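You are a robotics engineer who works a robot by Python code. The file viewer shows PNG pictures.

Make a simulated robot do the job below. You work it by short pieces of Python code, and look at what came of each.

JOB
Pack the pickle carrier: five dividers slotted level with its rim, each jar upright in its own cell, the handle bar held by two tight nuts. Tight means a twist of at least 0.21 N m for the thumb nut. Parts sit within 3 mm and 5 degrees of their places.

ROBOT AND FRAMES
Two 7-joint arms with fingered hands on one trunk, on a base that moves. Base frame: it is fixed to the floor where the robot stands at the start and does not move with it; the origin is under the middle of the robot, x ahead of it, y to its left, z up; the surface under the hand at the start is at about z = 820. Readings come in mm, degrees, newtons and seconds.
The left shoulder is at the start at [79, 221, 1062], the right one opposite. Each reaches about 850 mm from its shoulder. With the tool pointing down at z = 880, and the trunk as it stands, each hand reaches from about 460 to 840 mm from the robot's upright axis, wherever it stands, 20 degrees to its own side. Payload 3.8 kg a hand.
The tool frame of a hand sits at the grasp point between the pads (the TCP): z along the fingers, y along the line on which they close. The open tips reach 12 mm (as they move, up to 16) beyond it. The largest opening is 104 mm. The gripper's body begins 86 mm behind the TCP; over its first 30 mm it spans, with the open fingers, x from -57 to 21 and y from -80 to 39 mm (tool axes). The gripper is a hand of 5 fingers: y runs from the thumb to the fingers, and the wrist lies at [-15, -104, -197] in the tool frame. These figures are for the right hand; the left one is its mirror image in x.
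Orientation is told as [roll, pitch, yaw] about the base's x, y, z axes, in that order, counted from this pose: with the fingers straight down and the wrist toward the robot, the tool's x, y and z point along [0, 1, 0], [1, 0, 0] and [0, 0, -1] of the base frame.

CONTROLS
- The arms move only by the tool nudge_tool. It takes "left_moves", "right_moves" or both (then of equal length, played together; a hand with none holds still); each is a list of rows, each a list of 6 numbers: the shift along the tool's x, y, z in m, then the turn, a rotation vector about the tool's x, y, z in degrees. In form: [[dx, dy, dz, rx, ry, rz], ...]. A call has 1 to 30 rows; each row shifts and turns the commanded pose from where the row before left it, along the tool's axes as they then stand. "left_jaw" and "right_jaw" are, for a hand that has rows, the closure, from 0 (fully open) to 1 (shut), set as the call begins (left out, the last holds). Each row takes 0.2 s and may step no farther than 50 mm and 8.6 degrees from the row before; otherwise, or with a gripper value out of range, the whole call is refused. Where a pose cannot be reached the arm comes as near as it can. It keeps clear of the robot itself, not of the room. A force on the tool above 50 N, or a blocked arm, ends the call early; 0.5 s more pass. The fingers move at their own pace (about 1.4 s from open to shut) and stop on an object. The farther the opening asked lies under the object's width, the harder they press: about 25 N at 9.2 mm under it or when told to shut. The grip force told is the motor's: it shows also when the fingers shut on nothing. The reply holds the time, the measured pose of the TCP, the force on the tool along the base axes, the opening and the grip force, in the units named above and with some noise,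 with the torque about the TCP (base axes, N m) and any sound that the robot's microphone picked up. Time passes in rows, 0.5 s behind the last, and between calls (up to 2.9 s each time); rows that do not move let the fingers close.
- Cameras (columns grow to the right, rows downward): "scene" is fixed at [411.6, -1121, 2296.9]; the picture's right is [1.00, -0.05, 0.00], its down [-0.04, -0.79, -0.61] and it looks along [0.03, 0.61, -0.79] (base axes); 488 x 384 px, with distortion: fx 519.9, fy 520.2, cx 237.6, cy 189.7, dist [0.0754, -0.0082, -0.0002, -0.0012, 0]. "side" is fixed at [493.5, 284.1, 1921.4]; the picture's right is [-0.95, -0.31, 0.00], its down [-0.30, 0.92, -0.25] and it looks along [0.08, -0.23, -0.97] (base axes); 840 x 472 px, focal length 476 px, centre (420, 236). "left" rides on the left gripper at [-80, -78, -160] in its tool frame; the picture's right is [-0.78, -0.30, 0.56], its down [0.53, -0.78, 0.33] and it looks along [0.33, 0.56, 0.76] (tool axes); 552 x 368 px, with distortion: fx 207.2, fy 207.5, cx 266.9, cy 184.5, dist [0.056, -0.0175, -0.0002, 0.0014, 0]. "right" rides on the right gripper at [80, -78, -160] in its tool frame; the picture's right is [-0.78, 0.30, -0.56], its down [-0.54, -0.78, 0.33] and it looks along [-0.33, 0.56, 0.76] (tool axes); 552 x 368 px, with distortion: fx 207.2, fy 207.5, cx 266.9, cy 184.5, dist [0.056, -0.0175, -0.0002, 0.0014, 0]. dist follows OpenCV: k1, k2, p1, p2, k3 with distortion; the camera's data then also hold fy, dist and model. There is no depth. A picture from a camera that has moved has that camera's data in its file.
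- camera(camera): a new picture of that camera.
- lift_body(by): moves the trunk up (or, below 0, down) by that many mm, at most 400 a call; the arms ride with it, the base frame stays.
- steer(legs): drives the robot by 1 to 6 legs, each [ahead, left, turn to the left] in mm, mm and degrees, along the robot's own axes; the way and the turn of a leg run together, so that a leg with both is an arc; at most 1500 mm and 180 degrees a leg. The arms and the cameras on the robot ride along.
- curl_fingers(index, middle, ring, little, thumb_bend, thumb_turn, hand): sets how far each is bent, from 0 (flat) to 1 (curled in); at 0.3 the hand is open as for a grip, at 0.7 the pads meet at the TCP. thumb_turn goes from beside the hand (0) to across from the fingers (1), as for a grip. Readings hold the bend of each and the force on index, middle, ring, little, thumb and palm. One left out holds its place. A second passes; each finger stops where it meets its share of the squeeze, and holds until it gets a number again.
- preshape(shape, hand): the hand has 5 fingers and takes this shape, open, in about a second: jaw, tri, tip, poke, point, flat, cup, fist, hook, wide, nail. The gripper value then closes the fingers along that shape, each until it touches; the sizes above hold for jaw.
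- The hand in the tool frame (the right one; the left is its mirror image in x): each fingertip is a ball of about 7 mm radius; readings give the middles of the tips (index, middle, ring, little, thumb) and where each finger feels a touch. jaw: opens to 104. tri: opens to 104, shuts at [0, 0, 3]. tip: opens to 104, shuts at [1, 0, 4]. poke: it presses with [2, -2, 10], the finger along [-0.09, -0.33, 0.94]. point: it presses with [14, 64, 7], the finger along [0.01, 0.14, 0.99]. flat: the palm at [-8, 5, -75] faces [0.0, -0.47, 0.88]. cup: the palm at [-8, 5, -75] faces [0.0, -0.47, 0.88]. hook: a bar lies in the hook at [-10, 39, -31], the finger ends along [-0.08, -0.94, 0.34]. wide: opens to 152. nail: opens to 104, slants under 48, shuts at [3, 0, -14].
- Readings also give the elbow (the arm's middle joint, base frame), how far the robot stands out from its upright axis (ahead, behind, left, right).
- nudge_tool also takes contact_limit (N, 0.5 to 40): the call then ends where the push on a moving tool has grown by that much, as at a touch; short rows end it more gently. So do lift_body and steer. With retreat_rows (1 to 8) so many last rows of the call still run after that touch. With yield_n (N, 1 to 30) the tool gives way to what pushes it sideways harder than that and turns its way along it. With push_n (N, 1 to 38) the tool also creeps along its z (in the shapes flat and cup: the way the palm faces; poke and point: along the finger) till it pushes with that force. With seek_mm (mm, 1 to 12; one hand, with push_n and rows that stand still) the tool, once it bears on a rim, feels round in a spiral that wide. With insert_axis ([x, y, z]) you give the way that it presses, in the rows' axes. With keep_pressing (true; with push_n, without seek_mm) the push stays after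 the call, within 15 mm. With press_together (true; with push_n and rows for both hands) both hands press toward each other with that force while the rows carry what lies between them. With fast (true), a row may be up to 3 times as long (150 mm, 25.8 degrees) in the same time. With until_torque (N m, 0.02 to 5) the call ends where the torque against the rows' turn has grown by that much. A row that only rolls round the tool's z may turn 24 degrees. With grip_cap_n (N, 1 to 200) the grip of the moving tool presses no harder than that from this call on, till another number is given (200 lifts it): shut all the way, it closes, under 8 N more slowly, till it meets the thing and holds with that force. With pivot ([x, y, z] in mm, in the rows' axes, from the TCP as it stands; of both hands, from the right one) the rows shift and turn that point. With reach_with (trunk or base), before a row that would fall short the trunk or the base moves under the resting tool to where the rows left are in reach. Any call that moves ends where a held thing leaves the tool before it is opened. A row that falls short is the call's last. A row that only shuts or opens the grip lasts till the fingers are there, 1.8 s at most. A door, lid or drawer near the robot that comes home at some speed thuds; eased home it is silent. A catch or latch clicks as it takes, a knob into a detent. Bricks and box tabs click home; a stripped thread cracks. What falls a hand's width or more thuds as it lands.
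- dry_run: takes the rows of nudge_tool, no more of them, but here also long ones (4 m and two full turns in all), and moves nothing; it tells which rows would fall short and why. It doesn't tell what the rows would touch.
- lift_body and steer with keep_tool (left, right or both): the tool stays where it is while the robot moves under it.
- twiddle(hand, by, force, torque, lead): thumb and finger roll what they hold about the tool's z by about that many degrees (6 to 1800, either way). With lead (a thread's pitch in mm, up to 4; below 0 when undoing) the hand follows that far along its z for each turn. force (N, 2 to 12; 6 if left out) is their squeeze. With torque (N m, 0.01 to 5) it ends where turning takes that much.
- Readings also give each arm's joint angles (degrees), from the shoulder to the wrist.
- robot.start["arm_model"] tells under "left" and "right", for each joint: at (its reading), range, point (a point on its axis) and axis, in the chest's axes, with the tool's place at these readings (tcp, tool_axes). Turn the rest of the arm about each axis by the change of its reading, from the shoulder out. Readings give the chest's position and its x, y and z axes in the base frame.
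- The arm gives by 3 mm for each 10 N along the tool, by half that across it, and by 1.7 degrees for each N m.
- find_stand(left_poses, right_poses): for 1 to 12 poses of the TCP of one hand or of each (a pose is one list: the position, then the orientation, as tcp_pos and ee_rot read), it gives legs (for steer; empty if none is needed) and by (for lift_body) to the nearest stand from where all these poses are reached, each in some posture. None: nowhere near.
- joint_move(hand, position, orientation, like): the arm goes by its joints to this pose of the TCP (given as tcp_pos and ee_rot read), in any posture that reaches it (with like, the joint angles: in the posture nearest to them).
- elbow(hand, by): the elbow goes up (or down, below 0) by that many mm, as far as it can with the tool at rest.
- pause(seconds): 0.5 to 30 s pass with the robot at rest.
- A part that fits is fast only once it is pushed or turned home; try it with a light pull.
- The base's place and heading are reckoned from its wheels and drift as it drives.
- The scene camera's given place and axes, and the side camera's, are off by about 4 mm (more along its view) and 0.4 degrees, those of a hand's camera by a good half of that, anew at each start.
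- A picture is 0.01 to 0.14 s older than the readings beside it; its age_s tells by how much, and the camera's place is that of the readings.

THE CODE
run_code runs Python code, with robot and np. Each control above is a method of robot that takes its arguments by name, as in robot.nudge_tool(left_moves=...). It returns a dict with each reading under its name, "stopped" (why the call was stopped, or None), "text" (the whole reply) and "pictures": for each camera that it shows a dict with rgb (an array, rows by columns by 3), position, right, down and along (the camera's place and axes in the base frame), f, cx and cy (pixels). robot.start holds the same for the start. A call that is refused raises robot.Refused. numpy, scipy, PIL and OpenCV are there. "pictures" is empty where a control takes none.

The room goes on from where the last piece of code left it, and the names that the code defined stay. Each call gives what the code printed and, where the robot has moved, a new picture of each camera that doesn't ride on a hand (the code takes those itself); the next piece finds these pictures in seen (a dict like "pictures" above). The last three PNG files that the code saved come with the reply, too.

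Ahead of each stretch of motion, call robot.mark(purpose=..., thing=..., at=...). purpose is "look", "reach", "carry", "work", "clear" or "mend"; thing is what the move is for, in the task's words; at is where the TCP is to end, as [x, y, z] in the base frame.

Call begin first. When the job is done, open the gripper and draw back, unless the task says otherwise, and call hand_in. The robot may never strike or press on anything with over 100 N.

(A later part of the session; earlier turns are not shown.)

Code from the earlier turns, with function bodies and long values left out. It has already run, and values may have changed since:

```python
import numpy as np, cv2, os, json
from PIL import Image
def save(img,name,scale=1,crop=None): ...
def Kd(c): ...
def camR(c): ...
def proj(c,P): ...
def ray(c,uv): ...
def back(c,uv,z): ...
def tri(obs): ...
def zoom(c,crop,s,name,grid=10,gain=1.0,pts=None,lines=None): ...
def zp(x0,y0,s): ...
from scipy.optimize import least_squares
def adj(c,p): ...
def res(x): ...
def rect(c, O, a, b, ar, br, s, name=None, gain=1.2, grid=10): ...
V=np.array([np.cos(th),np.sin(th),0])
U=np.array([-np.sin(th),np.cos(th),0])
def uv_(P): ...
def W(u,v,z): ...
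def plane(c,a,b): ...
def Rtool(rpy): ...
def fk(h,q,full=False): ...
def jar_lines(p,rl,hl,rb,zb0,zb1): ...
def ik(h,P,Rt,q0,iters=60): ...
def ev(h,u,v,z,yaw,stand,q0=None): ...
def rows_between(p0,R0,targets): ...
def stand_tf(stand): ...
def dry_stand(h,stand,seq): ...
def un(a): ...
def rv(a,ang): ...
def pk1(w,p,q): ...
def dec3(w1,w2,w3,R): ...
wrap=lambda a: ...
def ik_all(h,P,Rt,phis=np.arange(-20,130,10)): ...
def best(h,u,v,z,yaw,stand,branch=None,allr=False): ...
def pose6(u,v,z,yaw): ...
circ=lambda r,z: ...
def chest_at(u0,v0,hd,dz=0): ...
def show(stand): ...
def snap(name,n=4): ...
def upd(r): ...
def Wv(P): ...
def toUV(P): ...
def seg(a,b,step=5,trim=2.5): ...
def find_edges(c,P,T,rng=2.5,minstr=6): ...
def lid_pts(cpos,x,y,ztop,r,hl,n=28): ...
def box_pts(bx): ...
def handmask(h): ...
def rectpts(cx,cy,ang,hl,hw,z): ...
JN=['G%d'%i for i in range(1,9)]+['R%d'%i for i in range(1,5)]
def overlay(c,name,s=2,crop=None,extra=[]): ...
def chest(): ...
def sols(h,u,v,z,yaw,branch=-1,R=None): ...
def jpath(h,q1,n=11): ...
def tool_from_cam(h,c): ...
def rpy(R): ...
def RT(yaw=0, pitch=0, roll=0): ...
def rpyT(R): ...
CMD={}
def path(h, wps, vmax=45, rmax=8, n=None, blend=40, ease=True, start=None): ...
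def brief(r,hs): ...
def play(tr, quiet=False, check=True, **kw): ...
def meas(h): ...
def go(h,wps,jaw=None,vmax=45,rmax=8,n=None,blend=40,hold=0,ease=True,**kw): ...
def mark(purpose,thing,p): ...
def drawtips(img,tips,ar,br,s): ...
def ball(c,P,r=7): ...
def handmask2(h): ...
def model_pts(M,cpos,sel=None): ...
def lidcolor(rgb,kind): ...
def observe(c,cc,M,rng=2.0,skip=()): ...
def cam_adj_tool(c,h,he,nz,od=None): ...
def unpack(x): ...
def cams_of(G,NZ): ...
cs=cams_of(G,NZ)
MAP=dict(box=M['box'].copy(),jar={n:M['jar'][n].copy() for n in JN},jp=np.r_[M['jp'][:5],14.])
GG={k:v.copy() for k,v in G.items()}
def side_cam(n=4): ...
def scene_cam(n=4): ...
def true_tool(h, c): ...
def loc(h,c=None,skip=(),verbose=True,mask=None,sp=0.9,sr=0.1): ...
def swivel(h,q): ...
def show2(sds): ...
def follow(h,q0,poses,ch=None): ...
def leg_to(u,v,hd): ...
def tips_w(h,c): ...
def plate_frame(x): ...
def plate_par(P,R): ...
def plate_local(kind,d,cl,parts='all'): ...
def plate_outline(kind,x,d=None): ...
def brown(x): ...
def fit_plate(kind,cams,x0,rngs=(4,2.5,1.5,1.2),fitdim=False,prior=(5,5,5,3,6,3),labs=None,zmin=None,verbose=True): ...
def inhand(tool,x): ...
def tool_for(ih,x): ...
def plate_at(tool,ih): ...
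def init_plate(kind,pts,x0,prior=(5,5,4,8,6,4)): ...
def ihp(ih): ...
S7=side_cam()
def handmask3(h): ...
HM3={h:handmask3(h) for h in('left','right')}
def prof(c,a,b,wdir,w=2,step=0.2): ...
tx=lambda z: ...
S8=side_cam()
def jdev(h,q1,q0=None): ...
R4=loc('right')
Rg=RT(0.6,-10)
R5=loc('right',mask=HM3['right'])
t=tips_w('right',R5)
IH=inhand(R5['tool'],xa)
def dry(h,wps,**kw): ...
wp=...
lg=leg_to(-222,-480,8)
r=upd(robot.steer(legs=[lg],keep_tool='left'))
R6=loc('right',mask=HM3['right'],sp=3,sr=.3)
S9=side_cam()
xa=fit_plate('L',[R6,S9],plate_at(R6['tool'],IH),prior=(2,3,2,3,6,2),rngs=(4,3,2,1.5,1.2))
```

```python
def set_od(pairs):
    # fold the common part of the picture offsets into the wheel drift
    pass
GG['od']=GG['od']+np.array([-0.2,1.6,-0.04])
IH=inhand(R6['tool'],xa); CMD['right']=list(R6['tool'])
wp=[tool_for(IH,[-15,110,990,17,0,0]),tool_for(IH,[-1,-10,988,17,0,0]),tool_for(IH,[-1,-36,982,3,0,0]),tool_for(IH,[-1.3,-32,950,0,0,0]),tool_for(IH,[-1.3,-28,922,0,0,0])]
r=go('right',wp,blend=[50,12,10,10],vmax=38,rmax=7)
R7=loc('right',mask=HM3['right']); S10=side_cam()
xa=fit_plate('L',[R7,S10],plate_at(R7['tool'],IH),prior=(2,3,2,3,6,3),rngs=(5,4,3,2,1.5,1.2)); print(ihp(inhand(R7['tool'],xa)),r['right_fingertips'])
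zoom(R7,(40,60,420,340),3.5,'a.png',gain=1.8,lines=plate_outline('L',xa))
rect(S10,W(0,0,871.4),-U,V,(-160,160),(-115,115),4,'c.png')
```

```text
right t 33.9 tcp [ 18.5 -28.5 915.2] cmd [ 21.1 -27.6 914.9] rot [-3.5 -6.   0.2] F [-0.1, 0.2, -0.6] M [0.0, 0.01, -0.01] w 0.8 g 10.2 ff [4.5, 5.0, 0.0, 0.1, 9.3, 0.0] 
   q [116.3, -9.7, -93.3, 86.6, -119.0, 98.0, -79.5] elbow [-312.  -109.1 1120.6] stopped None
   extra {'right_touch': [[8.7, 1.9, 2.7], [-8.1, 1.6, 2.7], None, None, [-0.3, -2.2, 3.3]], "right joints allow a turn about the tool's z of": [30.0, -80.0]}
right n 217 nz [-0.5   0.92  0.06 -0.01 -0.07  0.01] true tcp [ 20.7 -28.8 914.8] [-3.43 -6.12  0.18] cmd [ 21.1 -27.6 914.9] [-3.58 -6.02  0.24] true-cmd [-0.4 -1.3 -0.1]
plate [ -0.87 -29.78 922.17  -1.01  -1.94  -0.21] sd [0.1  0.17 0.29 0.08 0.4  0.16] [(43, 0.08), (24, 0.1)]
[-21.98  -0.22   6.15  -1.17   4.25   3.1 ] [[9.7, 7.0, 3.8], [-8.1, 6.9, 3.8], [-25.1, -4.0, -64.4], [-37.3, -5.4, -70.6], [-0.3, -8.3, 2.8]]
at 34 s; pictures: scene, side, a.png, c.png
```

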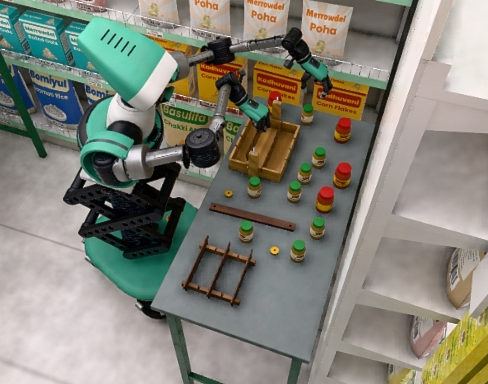

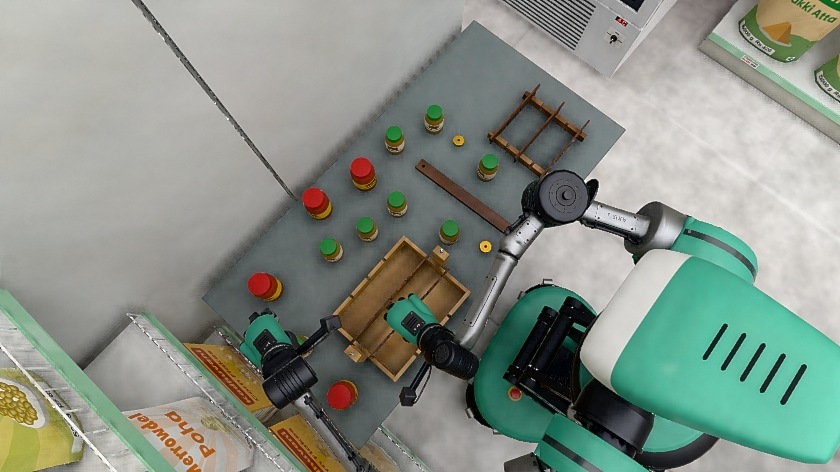

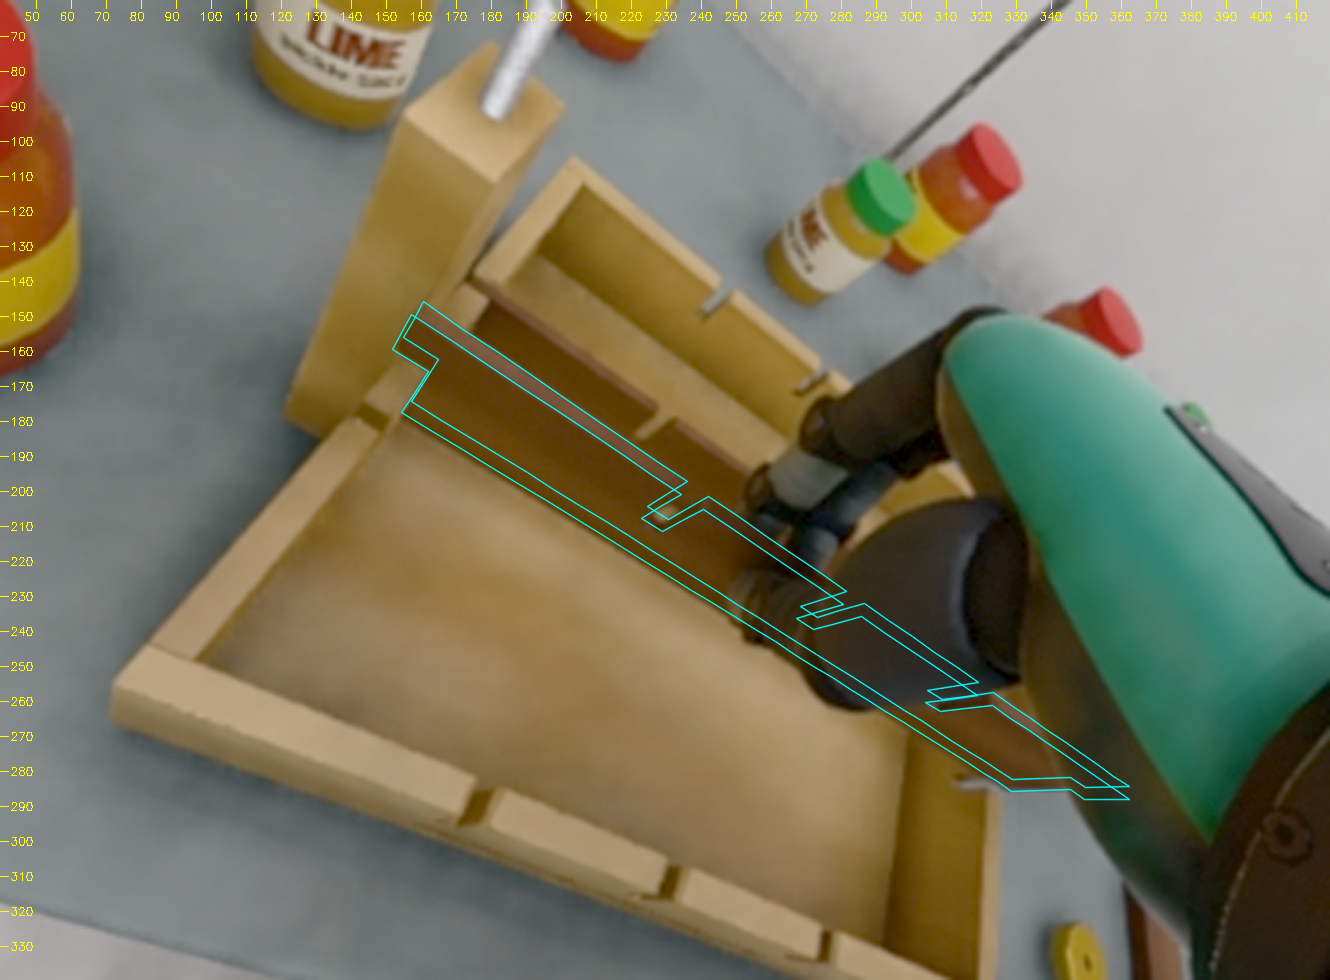

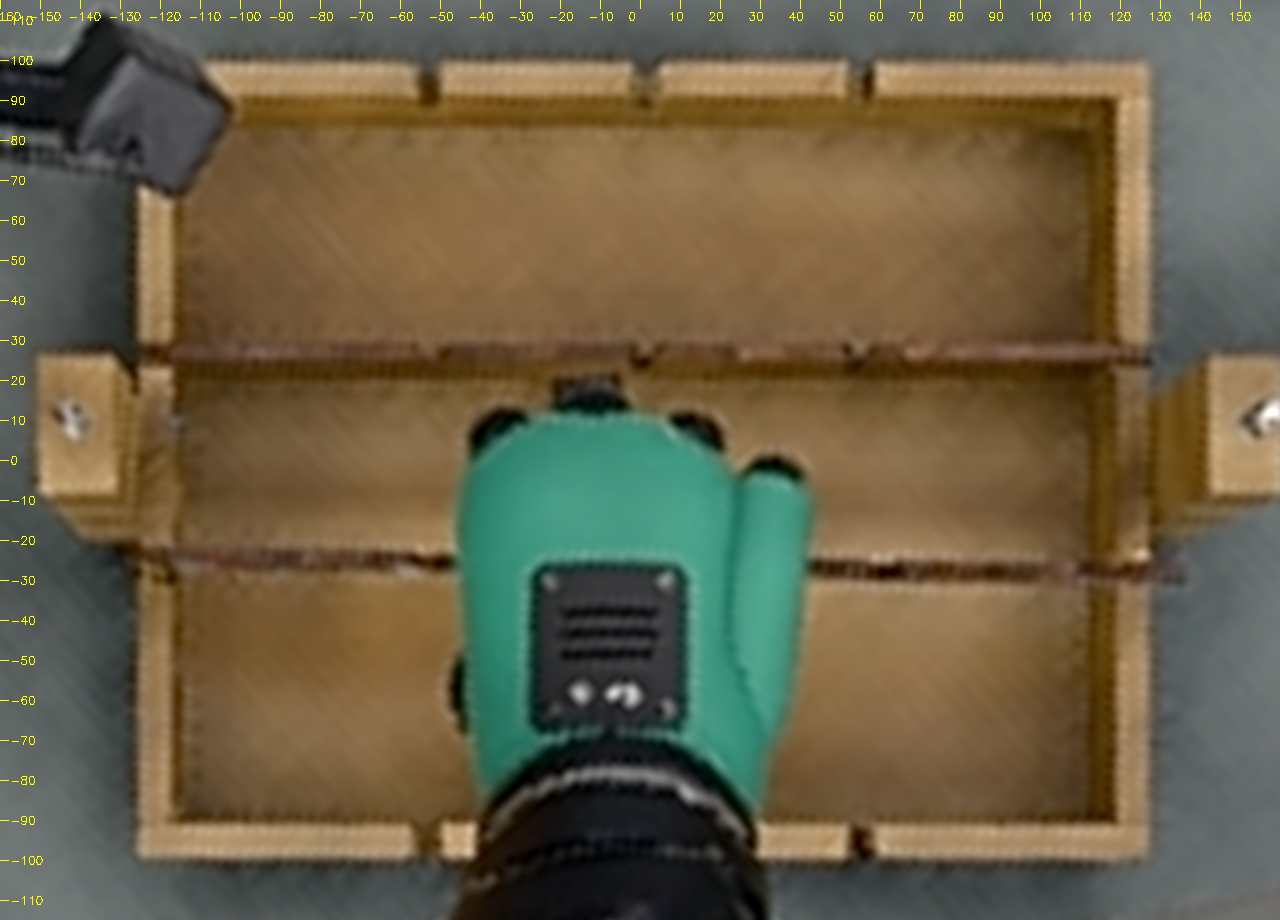

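```python
IH=inhand(R7['tool'],xa); CMD['right']=list(R7['tool'])
tx=lambda z:[-1.15,-27.1,z,0.05,0,0]
tr=[tool_for(IH,tx(z)) for z in (919,915,912,909.5,907,903,898,893.5,890.5)]
r=play({'right':tr},contact_limit=2.5); print(r['right_fingertips'])
R8=loc('right',mask=HM3['right']); S11=side_cam()
xa=fit_plate('L',[R8,S11],plate_at(R8['tool'],IH),prior=(2,3,2,3,6,3),rngs=(3,2,1.5,1.2)); print(ihp(inhand(R8['tool'],xa)))
zoom(R8,(40,60,420,340),3.5,'a.png',gain=1.8,lines=plate_outline('L',xa))
rect(S11,W(0,0,871.4),-U,V,(-160,160),(-115,115),4,'c.png')
```

```text
right t 36.1 tcp [ 19.8 -26.1 883.6] cmd [ 20.5 -26.8 883.2] rot [-3.3 -4.   1.5] F [-0.1, 0.7, 0.3] M [0.0, 0.01, -0.01] w 1.1 g 10.1 ff [4.2, 5.3, 0.1, 0.1, 9.6, 0.1] 
   q [113.5, -9.3, -95.6, 86.3, -119.8, 94.7, -79.8] elbow [-311.  -101.7 1108.4] stopped None
   extra {'right_touch': [[9.4, 2.3, 4.0], [-8.7, 2.2, 3.1], None, None, [0.2, -2.2, 3.5]], "right joints allow a turn about the tool's z of": [30.0, -80.0]}
[[9.7, 7.0, 3.8], [-7.4, 6.6, 3.2], [-25.1, -4.0, -64.4], [-37.3, -5.4, -70.6], [-0.3, -8.3, 2.8]]
right n 209 nz [-0.52  1.48  0.32 -0.01 -0.07  0.05] true tcp [ 21.4 -25.9 883.2] [-3.48 -4.06  1.45] cmd [ 20.5 -26.8 883.2] [-3.19 -4.19  1.22] true-cmd [1.  0.9 0. ]
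plate [  0.04 -27.34 891.54  -1.14   0.83  -1.19] sd [0.12 0.19 0.35 0.12 0.23 0.22] [(35, 0.07), (27, 0.17)]
[-21.83  -1.37   7.15  -2.5    5.03   2.1 ]
at 36 s; pictures: scene, side, a.png, c.png
```

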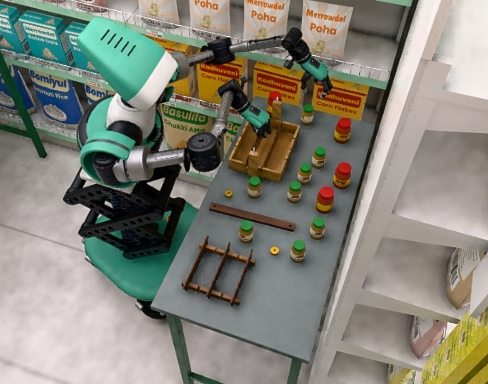

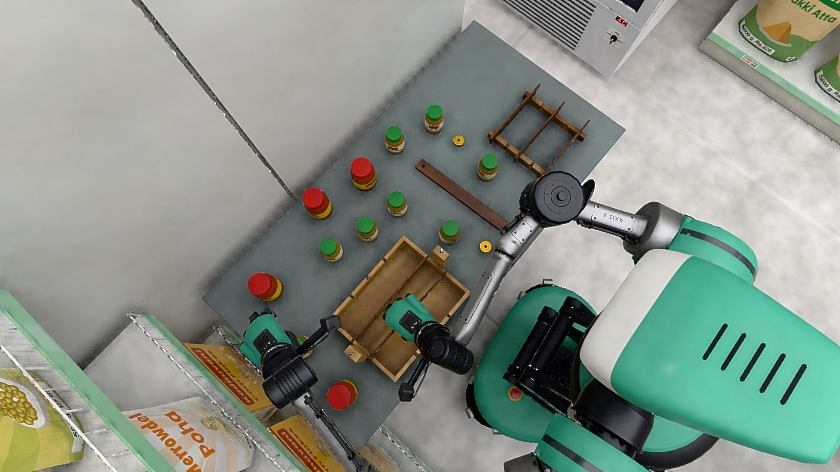

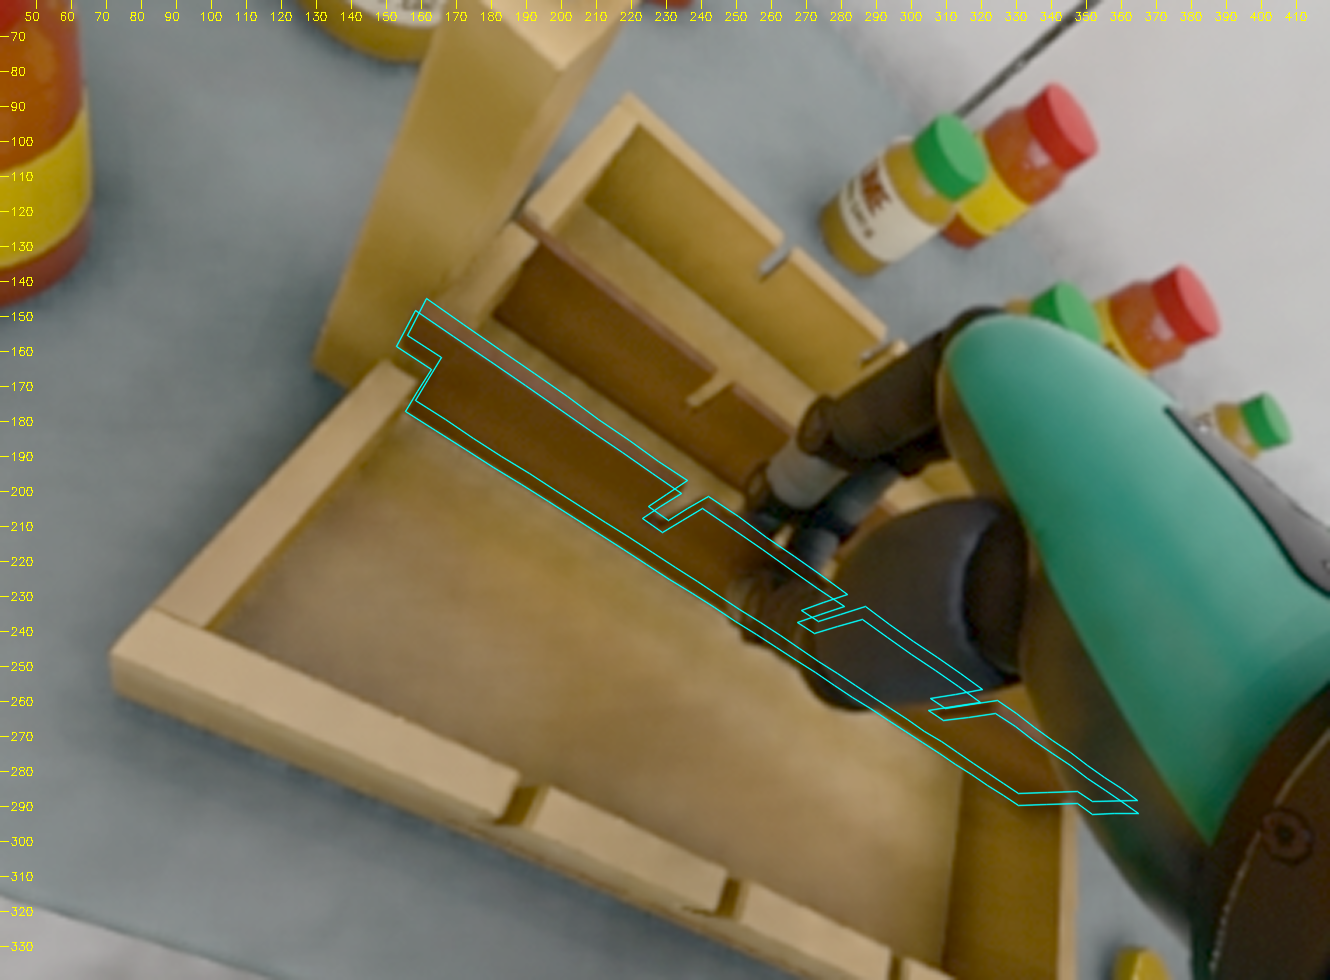

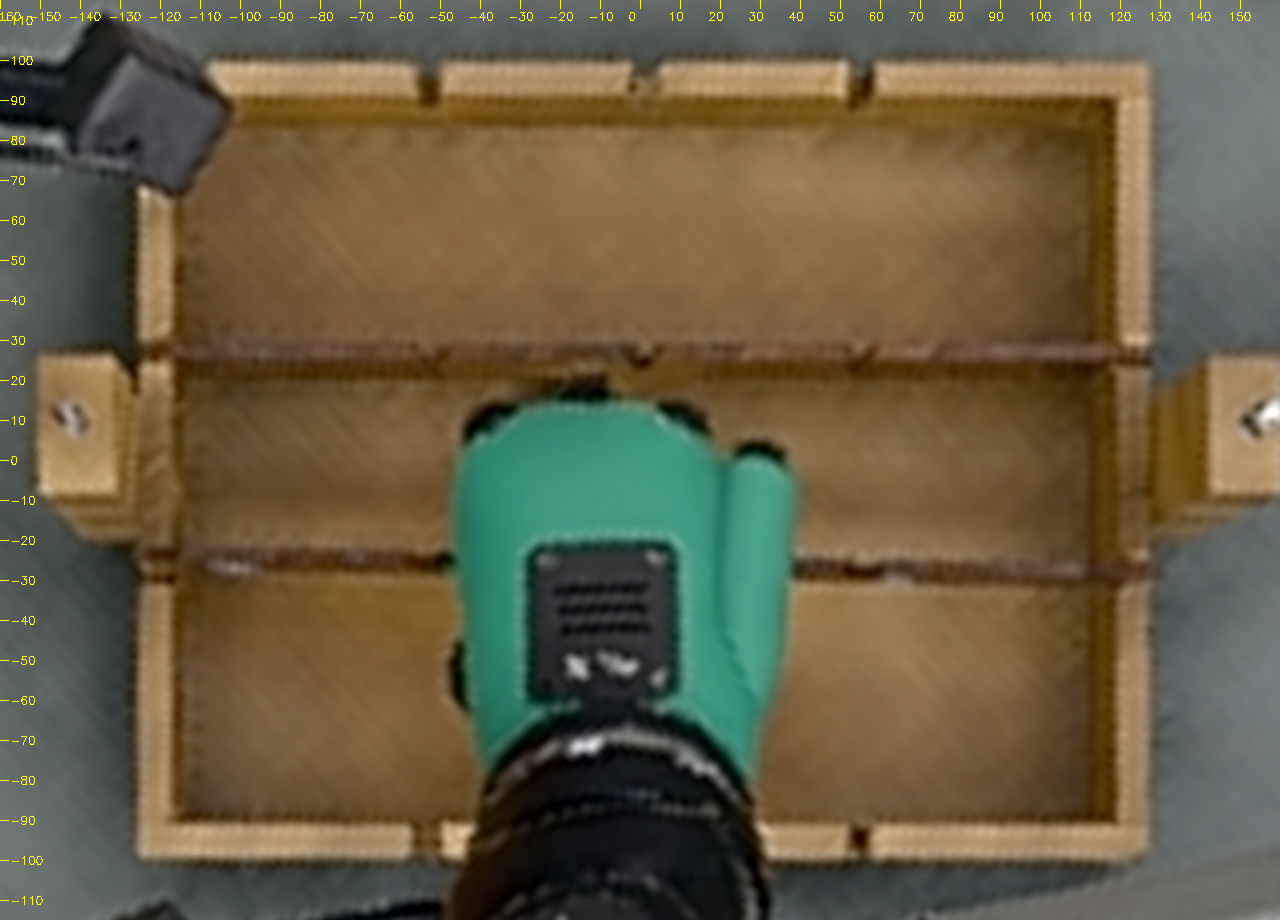

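```python
IH=inhand(R8['tool'],xa); CMD['right']=list(R8['tool'])
tr=[tool_for(IH,[-1.0,-27.1,z,y,0,-0.3]) for z,y in ((891,0.3),(889.5,0.4),(887.5,0.5),(885.5,0.55),(883,0.6),(879,0.6),(875,0.6),(872.5,0.6),(871.2,0.6))]
r=play({'right':tr},contact_limit=2.5); print(r['right_fingertips'])
R9=loc('right',mask=HM3['right']); S12=side_cam()
xa=fit_plate('L',[R9,S12],plate_at(R9['tool'],IH),prior=(2,3,2,3,6,3),rngs=(3,2,1.5,1.2),labs=[0,1,2,6,7]); print(ihp(inhand(R9['tool'],xa)))
zoom(R9,(40,60,420,340),3.5,'a.png',gain=1.8)
rect(S12,W(0,0,871.4),-U,V,(-160,160),(-115,115),4,'c.png')
```

```text
right t 37.9 tcp [ 17.  -27.7 876.9] cmd [ 19.2 -25.1 876.6] rot [-2.6 -5.   3. ] F [0.1, 1.2, 0.2] M [0.01, -0.02, 0.04] w 1.1 g 10.0 ff [4.3, 4.8, 0.1, 0.1, 9.0, 0.1] 
   q [109.8, -7.8, -94.3, 88.7, -125.0, 95.4, -80.3] elbow [-320.9 -102.1 1090.1] stopped stopped in row 7 (right hand): the force on the tool changed by as much as was asked; the commanded pose now lies on the row's line, as far along as the tool got
   extra {'right_touch': [[9.0, 2.8, 3.2], [-7.7, 1.1, 2.8], None, None, [-0.1, -1.9, 3.2]], "right joints allow a turn about the tool's z of": [40.0, -80.0], 'stopped in row 7 (right hand)': "the force on the tool changed by as much as was asked; the commanded pose now lies on the row's line, as far along as the tool got"}
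[[9.7, 7.0, 3.8], [-8.0, 6.3, 2.9], [-25.1, -4.0, -64.4], [-37.3, -5.4, -70.6], [-0.3, -8.3, 2.8]]
right n 206 nz [-2.09  1.39  0.17 -0.06  0.01 -0.03] true tcp [ 20.6 -27.2 876.9] [-2.55 -5.1   2.92] cmd [ 19.2 -25.1 876.6] [-2.49 -5.09  3.06] true-cmd [ 1.4 -2.1  0.3]
plate [ -0.53 -28.07 884.95   0.01  -0.04  -1.33] sd [0.17 0.17 0.31 0.12 0.23 0.21] [(33, 0.06), (28, 0.1)]
[-21.37  -1.2    7.29  -2.77   5.18   0.96]
at 38 s; pictures: scene, side, a.png, c.png
```

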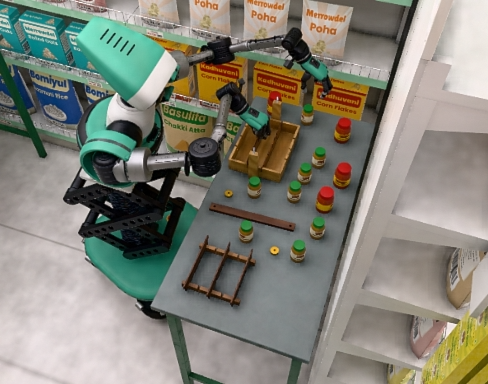

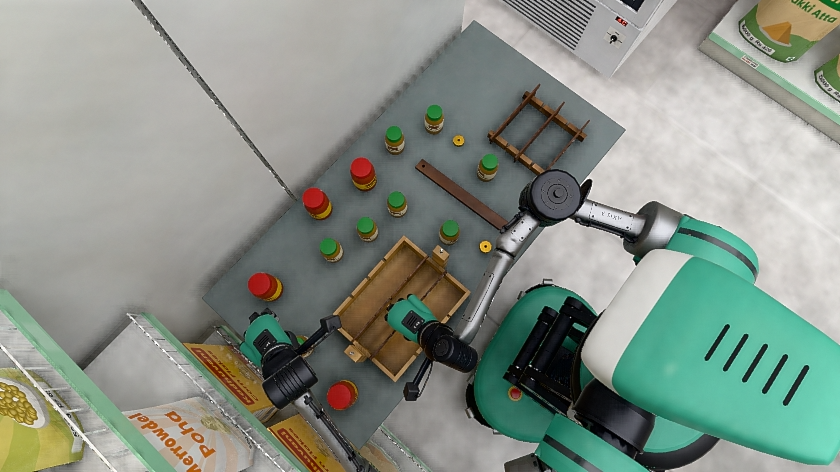

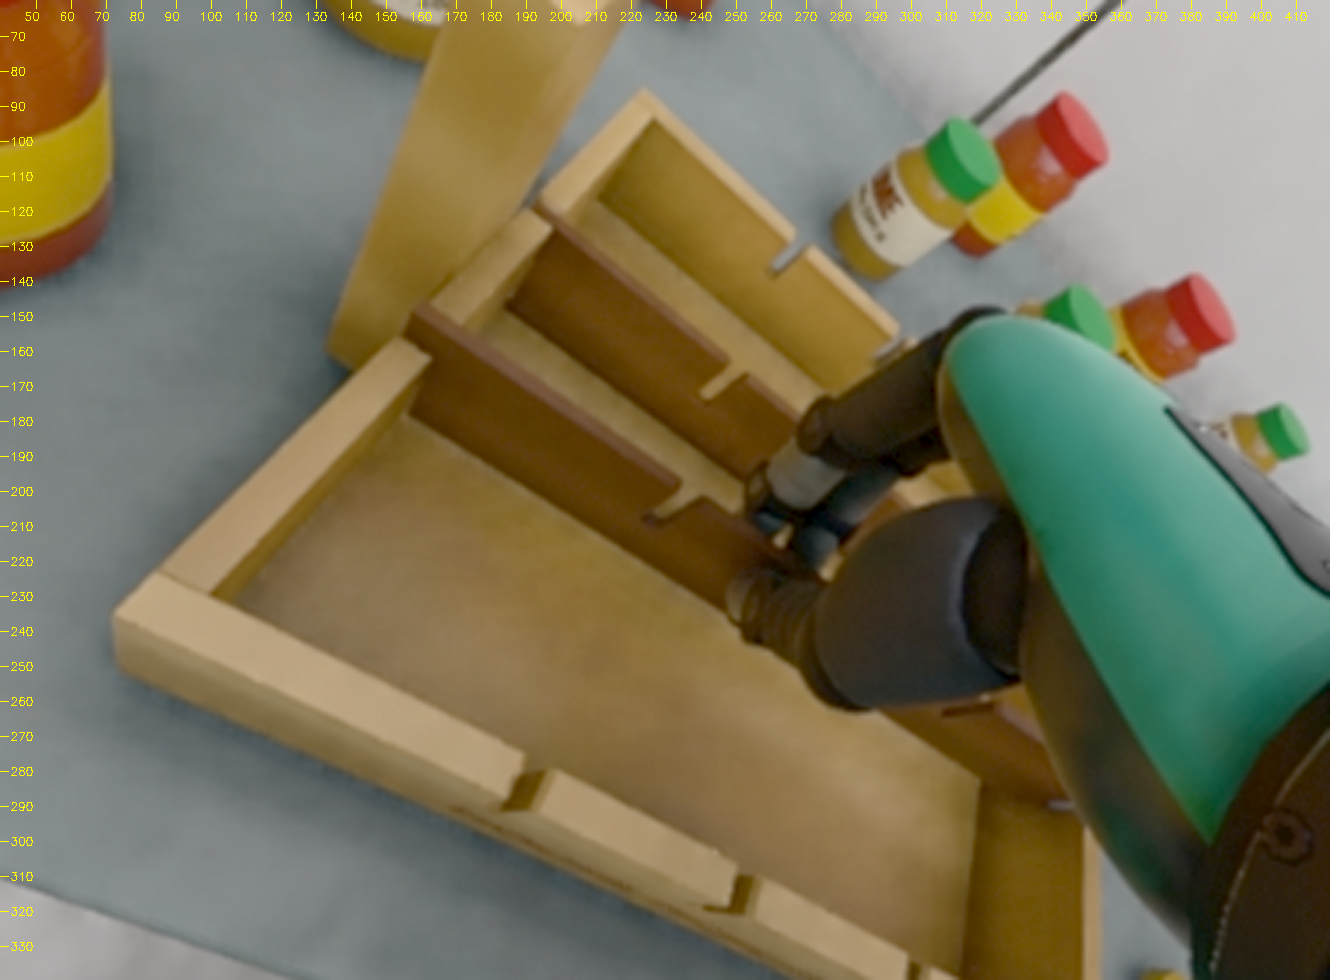

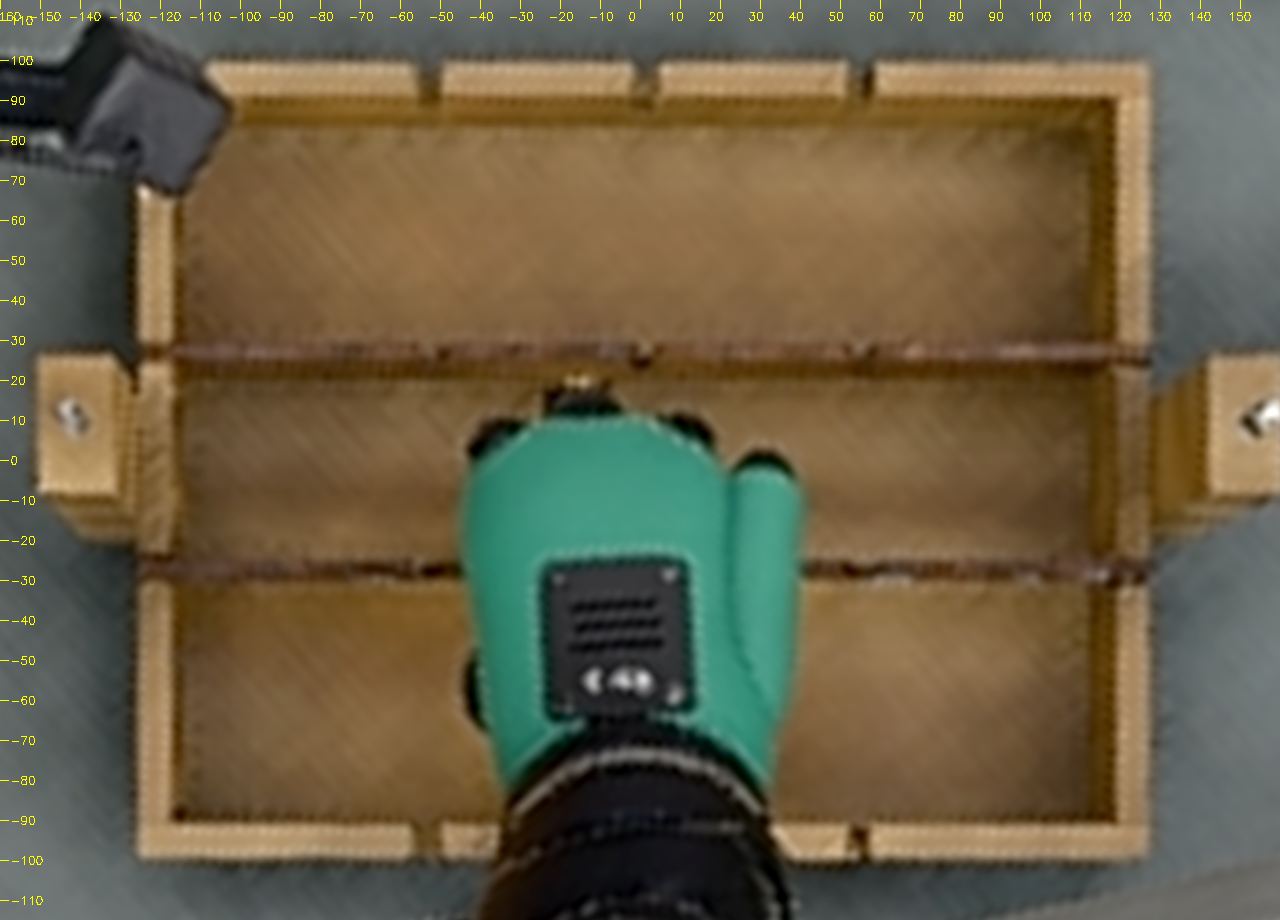

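```python
IH=inhand(R9['tool'],xa); CMD['right']=list(R9['tool'])
tr=[tool_for(IH,[-0.9,-26.9,z,0.05,0,-0.3]) for z in (884.6,883,881,878,875,872.5,871.0)]
r=play({'right':tr},contact_limit=4); print(r['right_fingertips'])
R9=loc('right',mask=HM3['right']); S12=side_cam()
xa=fit_plate('L',[R9,S12],plate_at(R9['tool'],IH),prior=(2,3,2,3,6,3),rngs=(3,2,1.5,1.2),labs=[0,1,2,6,7]); print(ihp(inhand(R9['tool'],xa)))
zoom(R9,(40,60,420,340),3.5,'a.png',gain=1.8)
```

```text
right t 39.6 tcp [ 17.3 -27.2 870.6] cmd [ 19.1 -24.2 869.9] rot [-1.7 -4.7  2.9] F [-0.2, 2.8, -0.3] M [0.01, 0.0, 0.0] w 1.4 g 10.3 ff [3.9, 4.9, 0.0, 0.0, 9.5, 0.0] 
   q [109.0, -7.2, -94.8, 89.2, -125.5, 94.2, -79.5] elbow [-321.6  -98.2 1086.5] stopped stopped in row 6 (right hand): the force on the tool changed by as much as was asked; the commanded pose now lies on the row's line, as far along as the tool got
   extra {'right_touch': [[9.7, 2.2, 4.1], [-8.3, 2.0, 3.0], None, None, [1.1, -2.6, 2.6]], "right joints allow a turn about the tool's z of": [40.0, -80.0], 'stopped in row 6 (right hand)': "the force on the tool changed by as much as was asked; the commanded pose now lies on the row's line, as far along as the tool got"}
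[[9.7, 7.0, 3.8], [-8.0, 6.3, 2.9], [-25.1, -4.0, -64.4], [-37.3, -5.4, -70.6], [1.0, -6.7, 3.4]]
right n 224 nz [-2.21  1.51 -0.34 -0.08 -0.02  0.06] true tcp [ 20.7 -26.2 869.8] [-1.73 -4.74  2.83] cmd [ 19.1 -24.2 869.9] [-1.66 -4.69  2.9 ] true-cmd [ 1.6 -2.  -0.2]
plate [  0.98 -26.9  878.94   0.07   1.57  -3.33] sd [0.16 0.22 0.4  0.16 0.25 0.29] [(30, 0.06), (24, 0.23)]
[-19.92  -0.91   8.7   -2.48   6.38  -1.82]
at 40 s; pictures: scene, side, a.png
```

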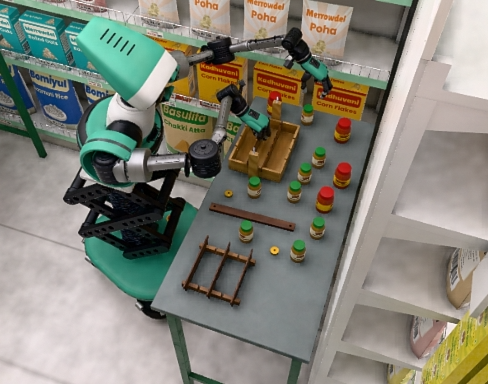

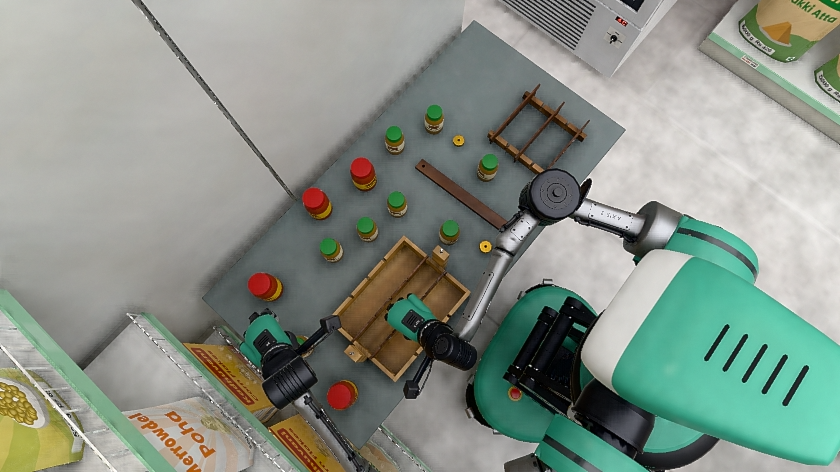

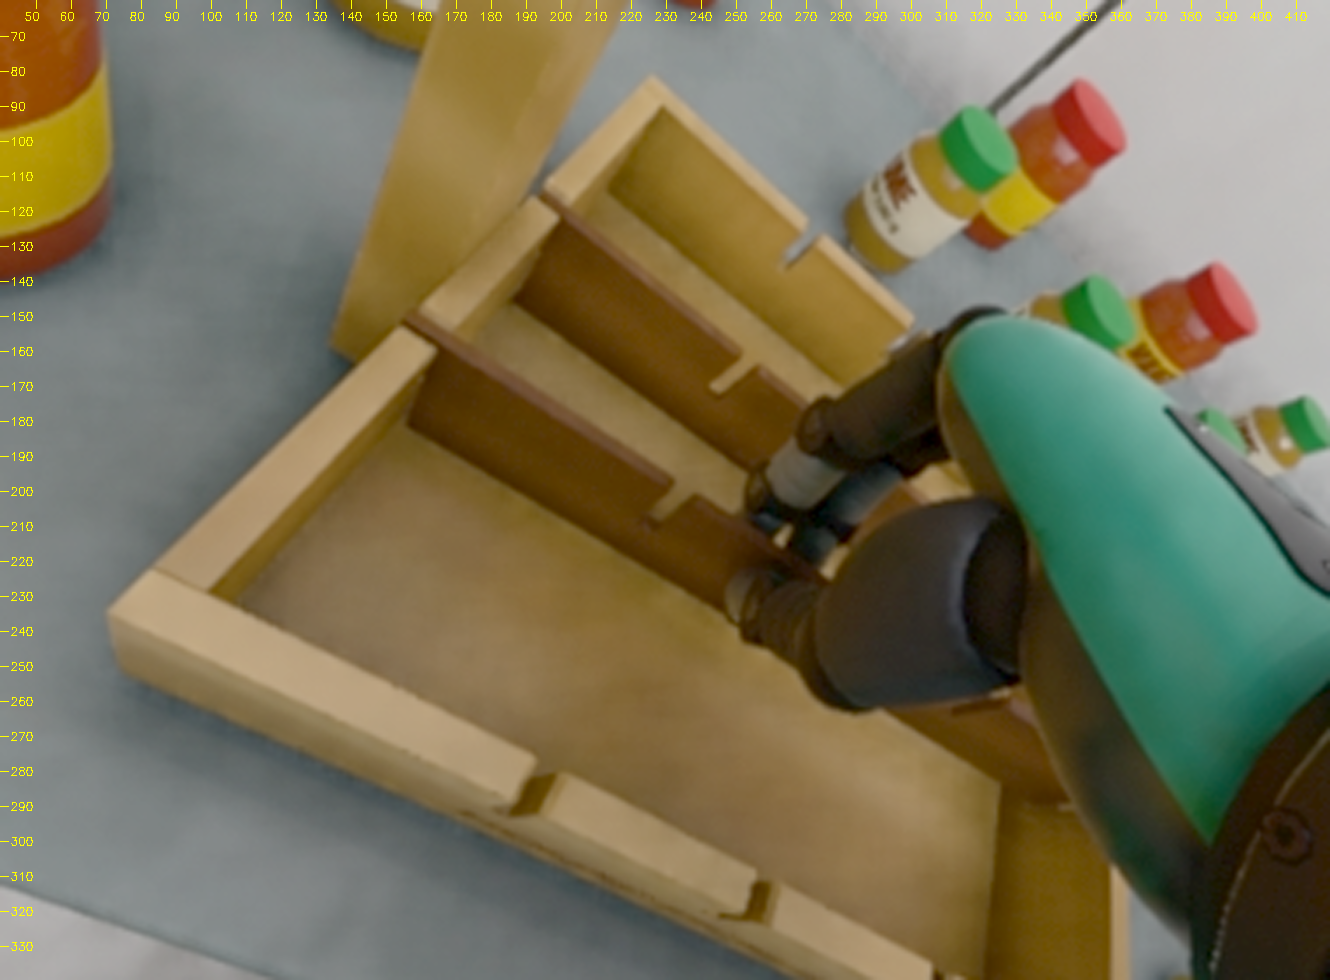

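```python
S12=side_cam(8); C12=scene_cam(8); L10=loc('left')
a=rect(S12,W(0,0,871.4),-U,V,(70,150),(-55,5),9,gain=1.3); b=rect(S12,W(0,0,886),-U,V,(70,150),(-55,5),9,gain=1.3)
Image.fromarray(np.hstack([a,b])).save('a.png')
zoom(C12,(225,130,285,185),16,'b.png',gain=1.3,lines=plate_outline('L',xa))
zoom(R9,(290,240,380,330),12,'c.png',gain=1.8,lines=plate_outline('L',xa)+[Wv([(-119.3,-29.6,871.4),(-127.3,-29.6,871.4)]),Wv([(-119.3,-24.6,871.4),(-127.3,-24.6,871.4)])])
```

```text
left n 118 nz [-0.18  0.14  0.69 -0.04  0.05  0.05] true tcp [189.6 121.8 988.3] [ 0.09  0.02 -0.16] cmd [190. 120. 990.] [0. 0. 0.] true-cmd [-0.4  1.8 -1.7]
at 40 s; pictures: a.png, b.png, c.png
```

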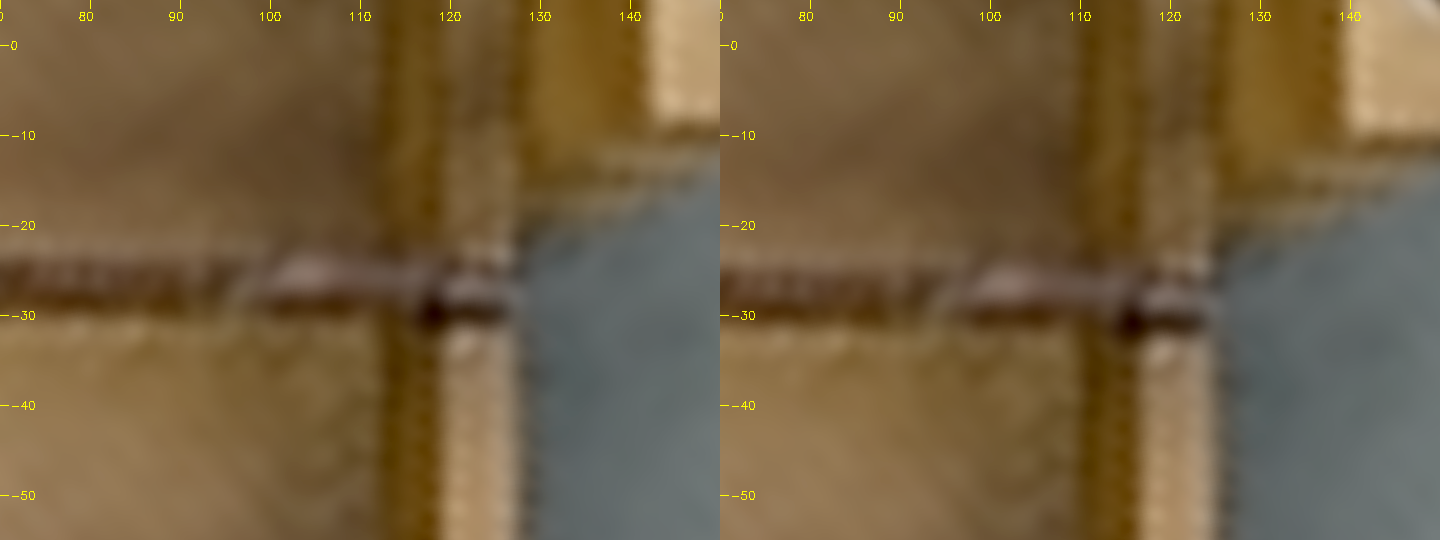

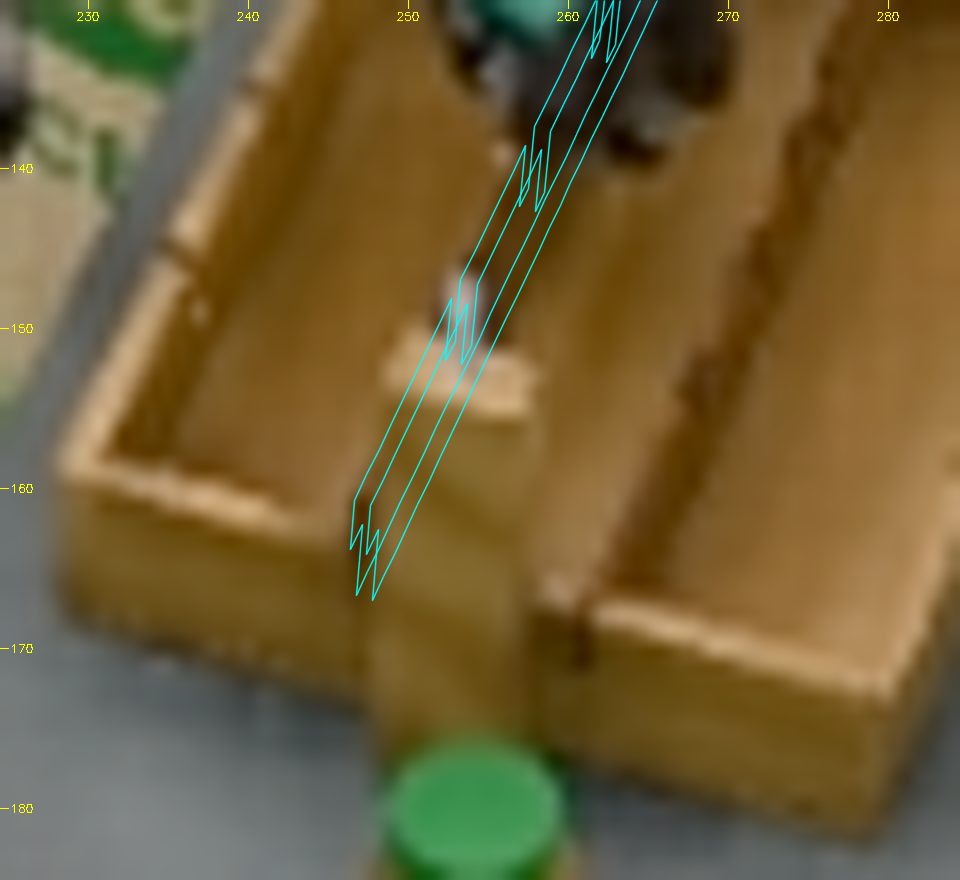

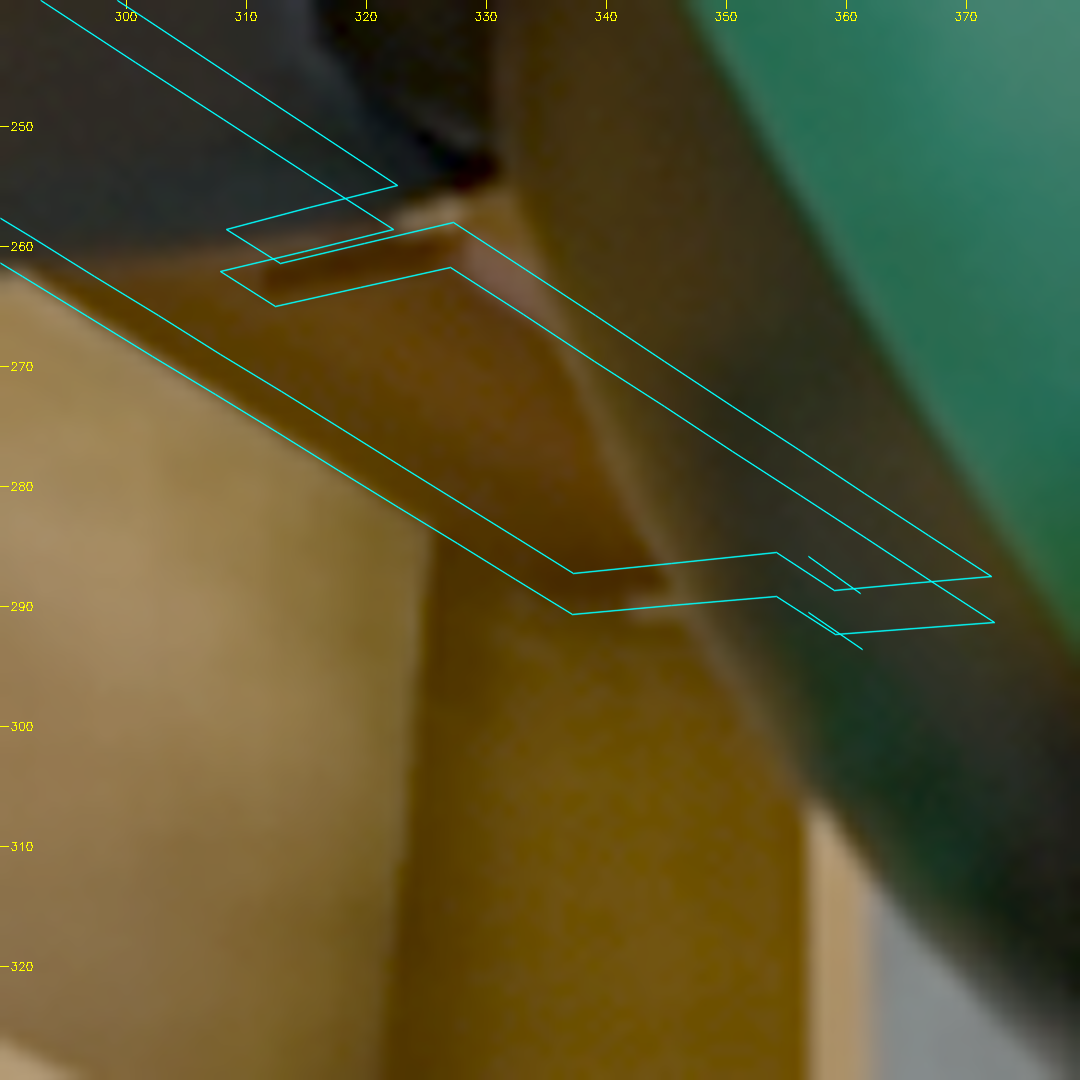

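```python
CMD['right']=list(R9['tool'])
mark('clear','long divider',CMD['right'][0]+[0,0,25])
p,R=CMD['right']
r=play({'right':[(p,R),(p,R),(p+[0,0,4],R),(p+[0,0,14],R),(p+[0,0,25],R)]},right_jaw=0.85)
def fit_box(cams,rngs=(2.5,1.5,1.2),verbose=True):
    M=dict(MAP); b=MAP['box'].copy()
    for rng in rngs:
        M['box']=b; ob=[observe(c.get('raw',c),c,M,rng,skip=JN) for c in cams]
        def f(y):
            P,_=box_pts(np.r_[y,b[3:]]); r=[]
            for c,(e,n,ok,ids) in zip(cams,ob):
                k=ok[:len(P)]; d=np.einsum('ij,ij->i',proj(c,P[k])-e[:len(P)][k],n[:len(P)][k])/0.3; r.append(np.sign(d)*np.sqrt(np.log1p(d*d)))
            return np.concatenate(r)
        b=np.r_[least_squares(f,b[:3]).x,b[3:]]
    if verbose: print('box',np.round(b[:3],2))
    return b
S13=side_cam(8)
for s_ in (cs[1],S7,S8,S10,S11,S12,S13): b=fit_box([s_])
R10=loc('right',mask=HM3['right'])
zoom(R10,(40,60,420,368),3.5,'a.png',gain=1.8)
rect(S13,W(0,0,871.4),-U,V,(-160,160),(-115,115),4,'c.png')
```

```text
right t 41.9 tcp [ 16.3 -26.3 895. ] cmd [ 20.7 -26.2 894.8] rot [-1.7 -4.7  2.8] F [-0.2, 0.3, -0.5] M [-0.01, 0.0, 0.02] w 15.3 g 0.1 ff [0.1, 0.0, 0.0, 0.0, 0.1, 0.0] 
   q [111.2, -6.9, -92.5, 89.1, -123.5, 95.7, -81.1] elbow [-321.5  -99.3 1098.3] stopped None
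   extra {"right joints allow a turn about the tool's z of": [40.0, -70.0]}
box [-0.99  0.15  0.04]
box [-0.98  0.03  0.04]
box [-0.99  0.05  0.05]
box [-0.91  0.05  0.05]
box [-0.95  0.04  0.05]
box [-0.94  0.05  0.04]
box [-0.93  0.06  0.05]
right n 212 nz [-1.66  0.78 -0.1  -0.05 -0.03  0.01] true tcp [ 19.6 -25.5 895.3] [-1.66 -4.73  2.76] cmd [ 20.7 -26.2 894.8] [-1.73 -4.74  2.83] true-cmd [-1.1  0.7  0.5]
at 42 s; pictures: scene, side, a.png, c.png
```

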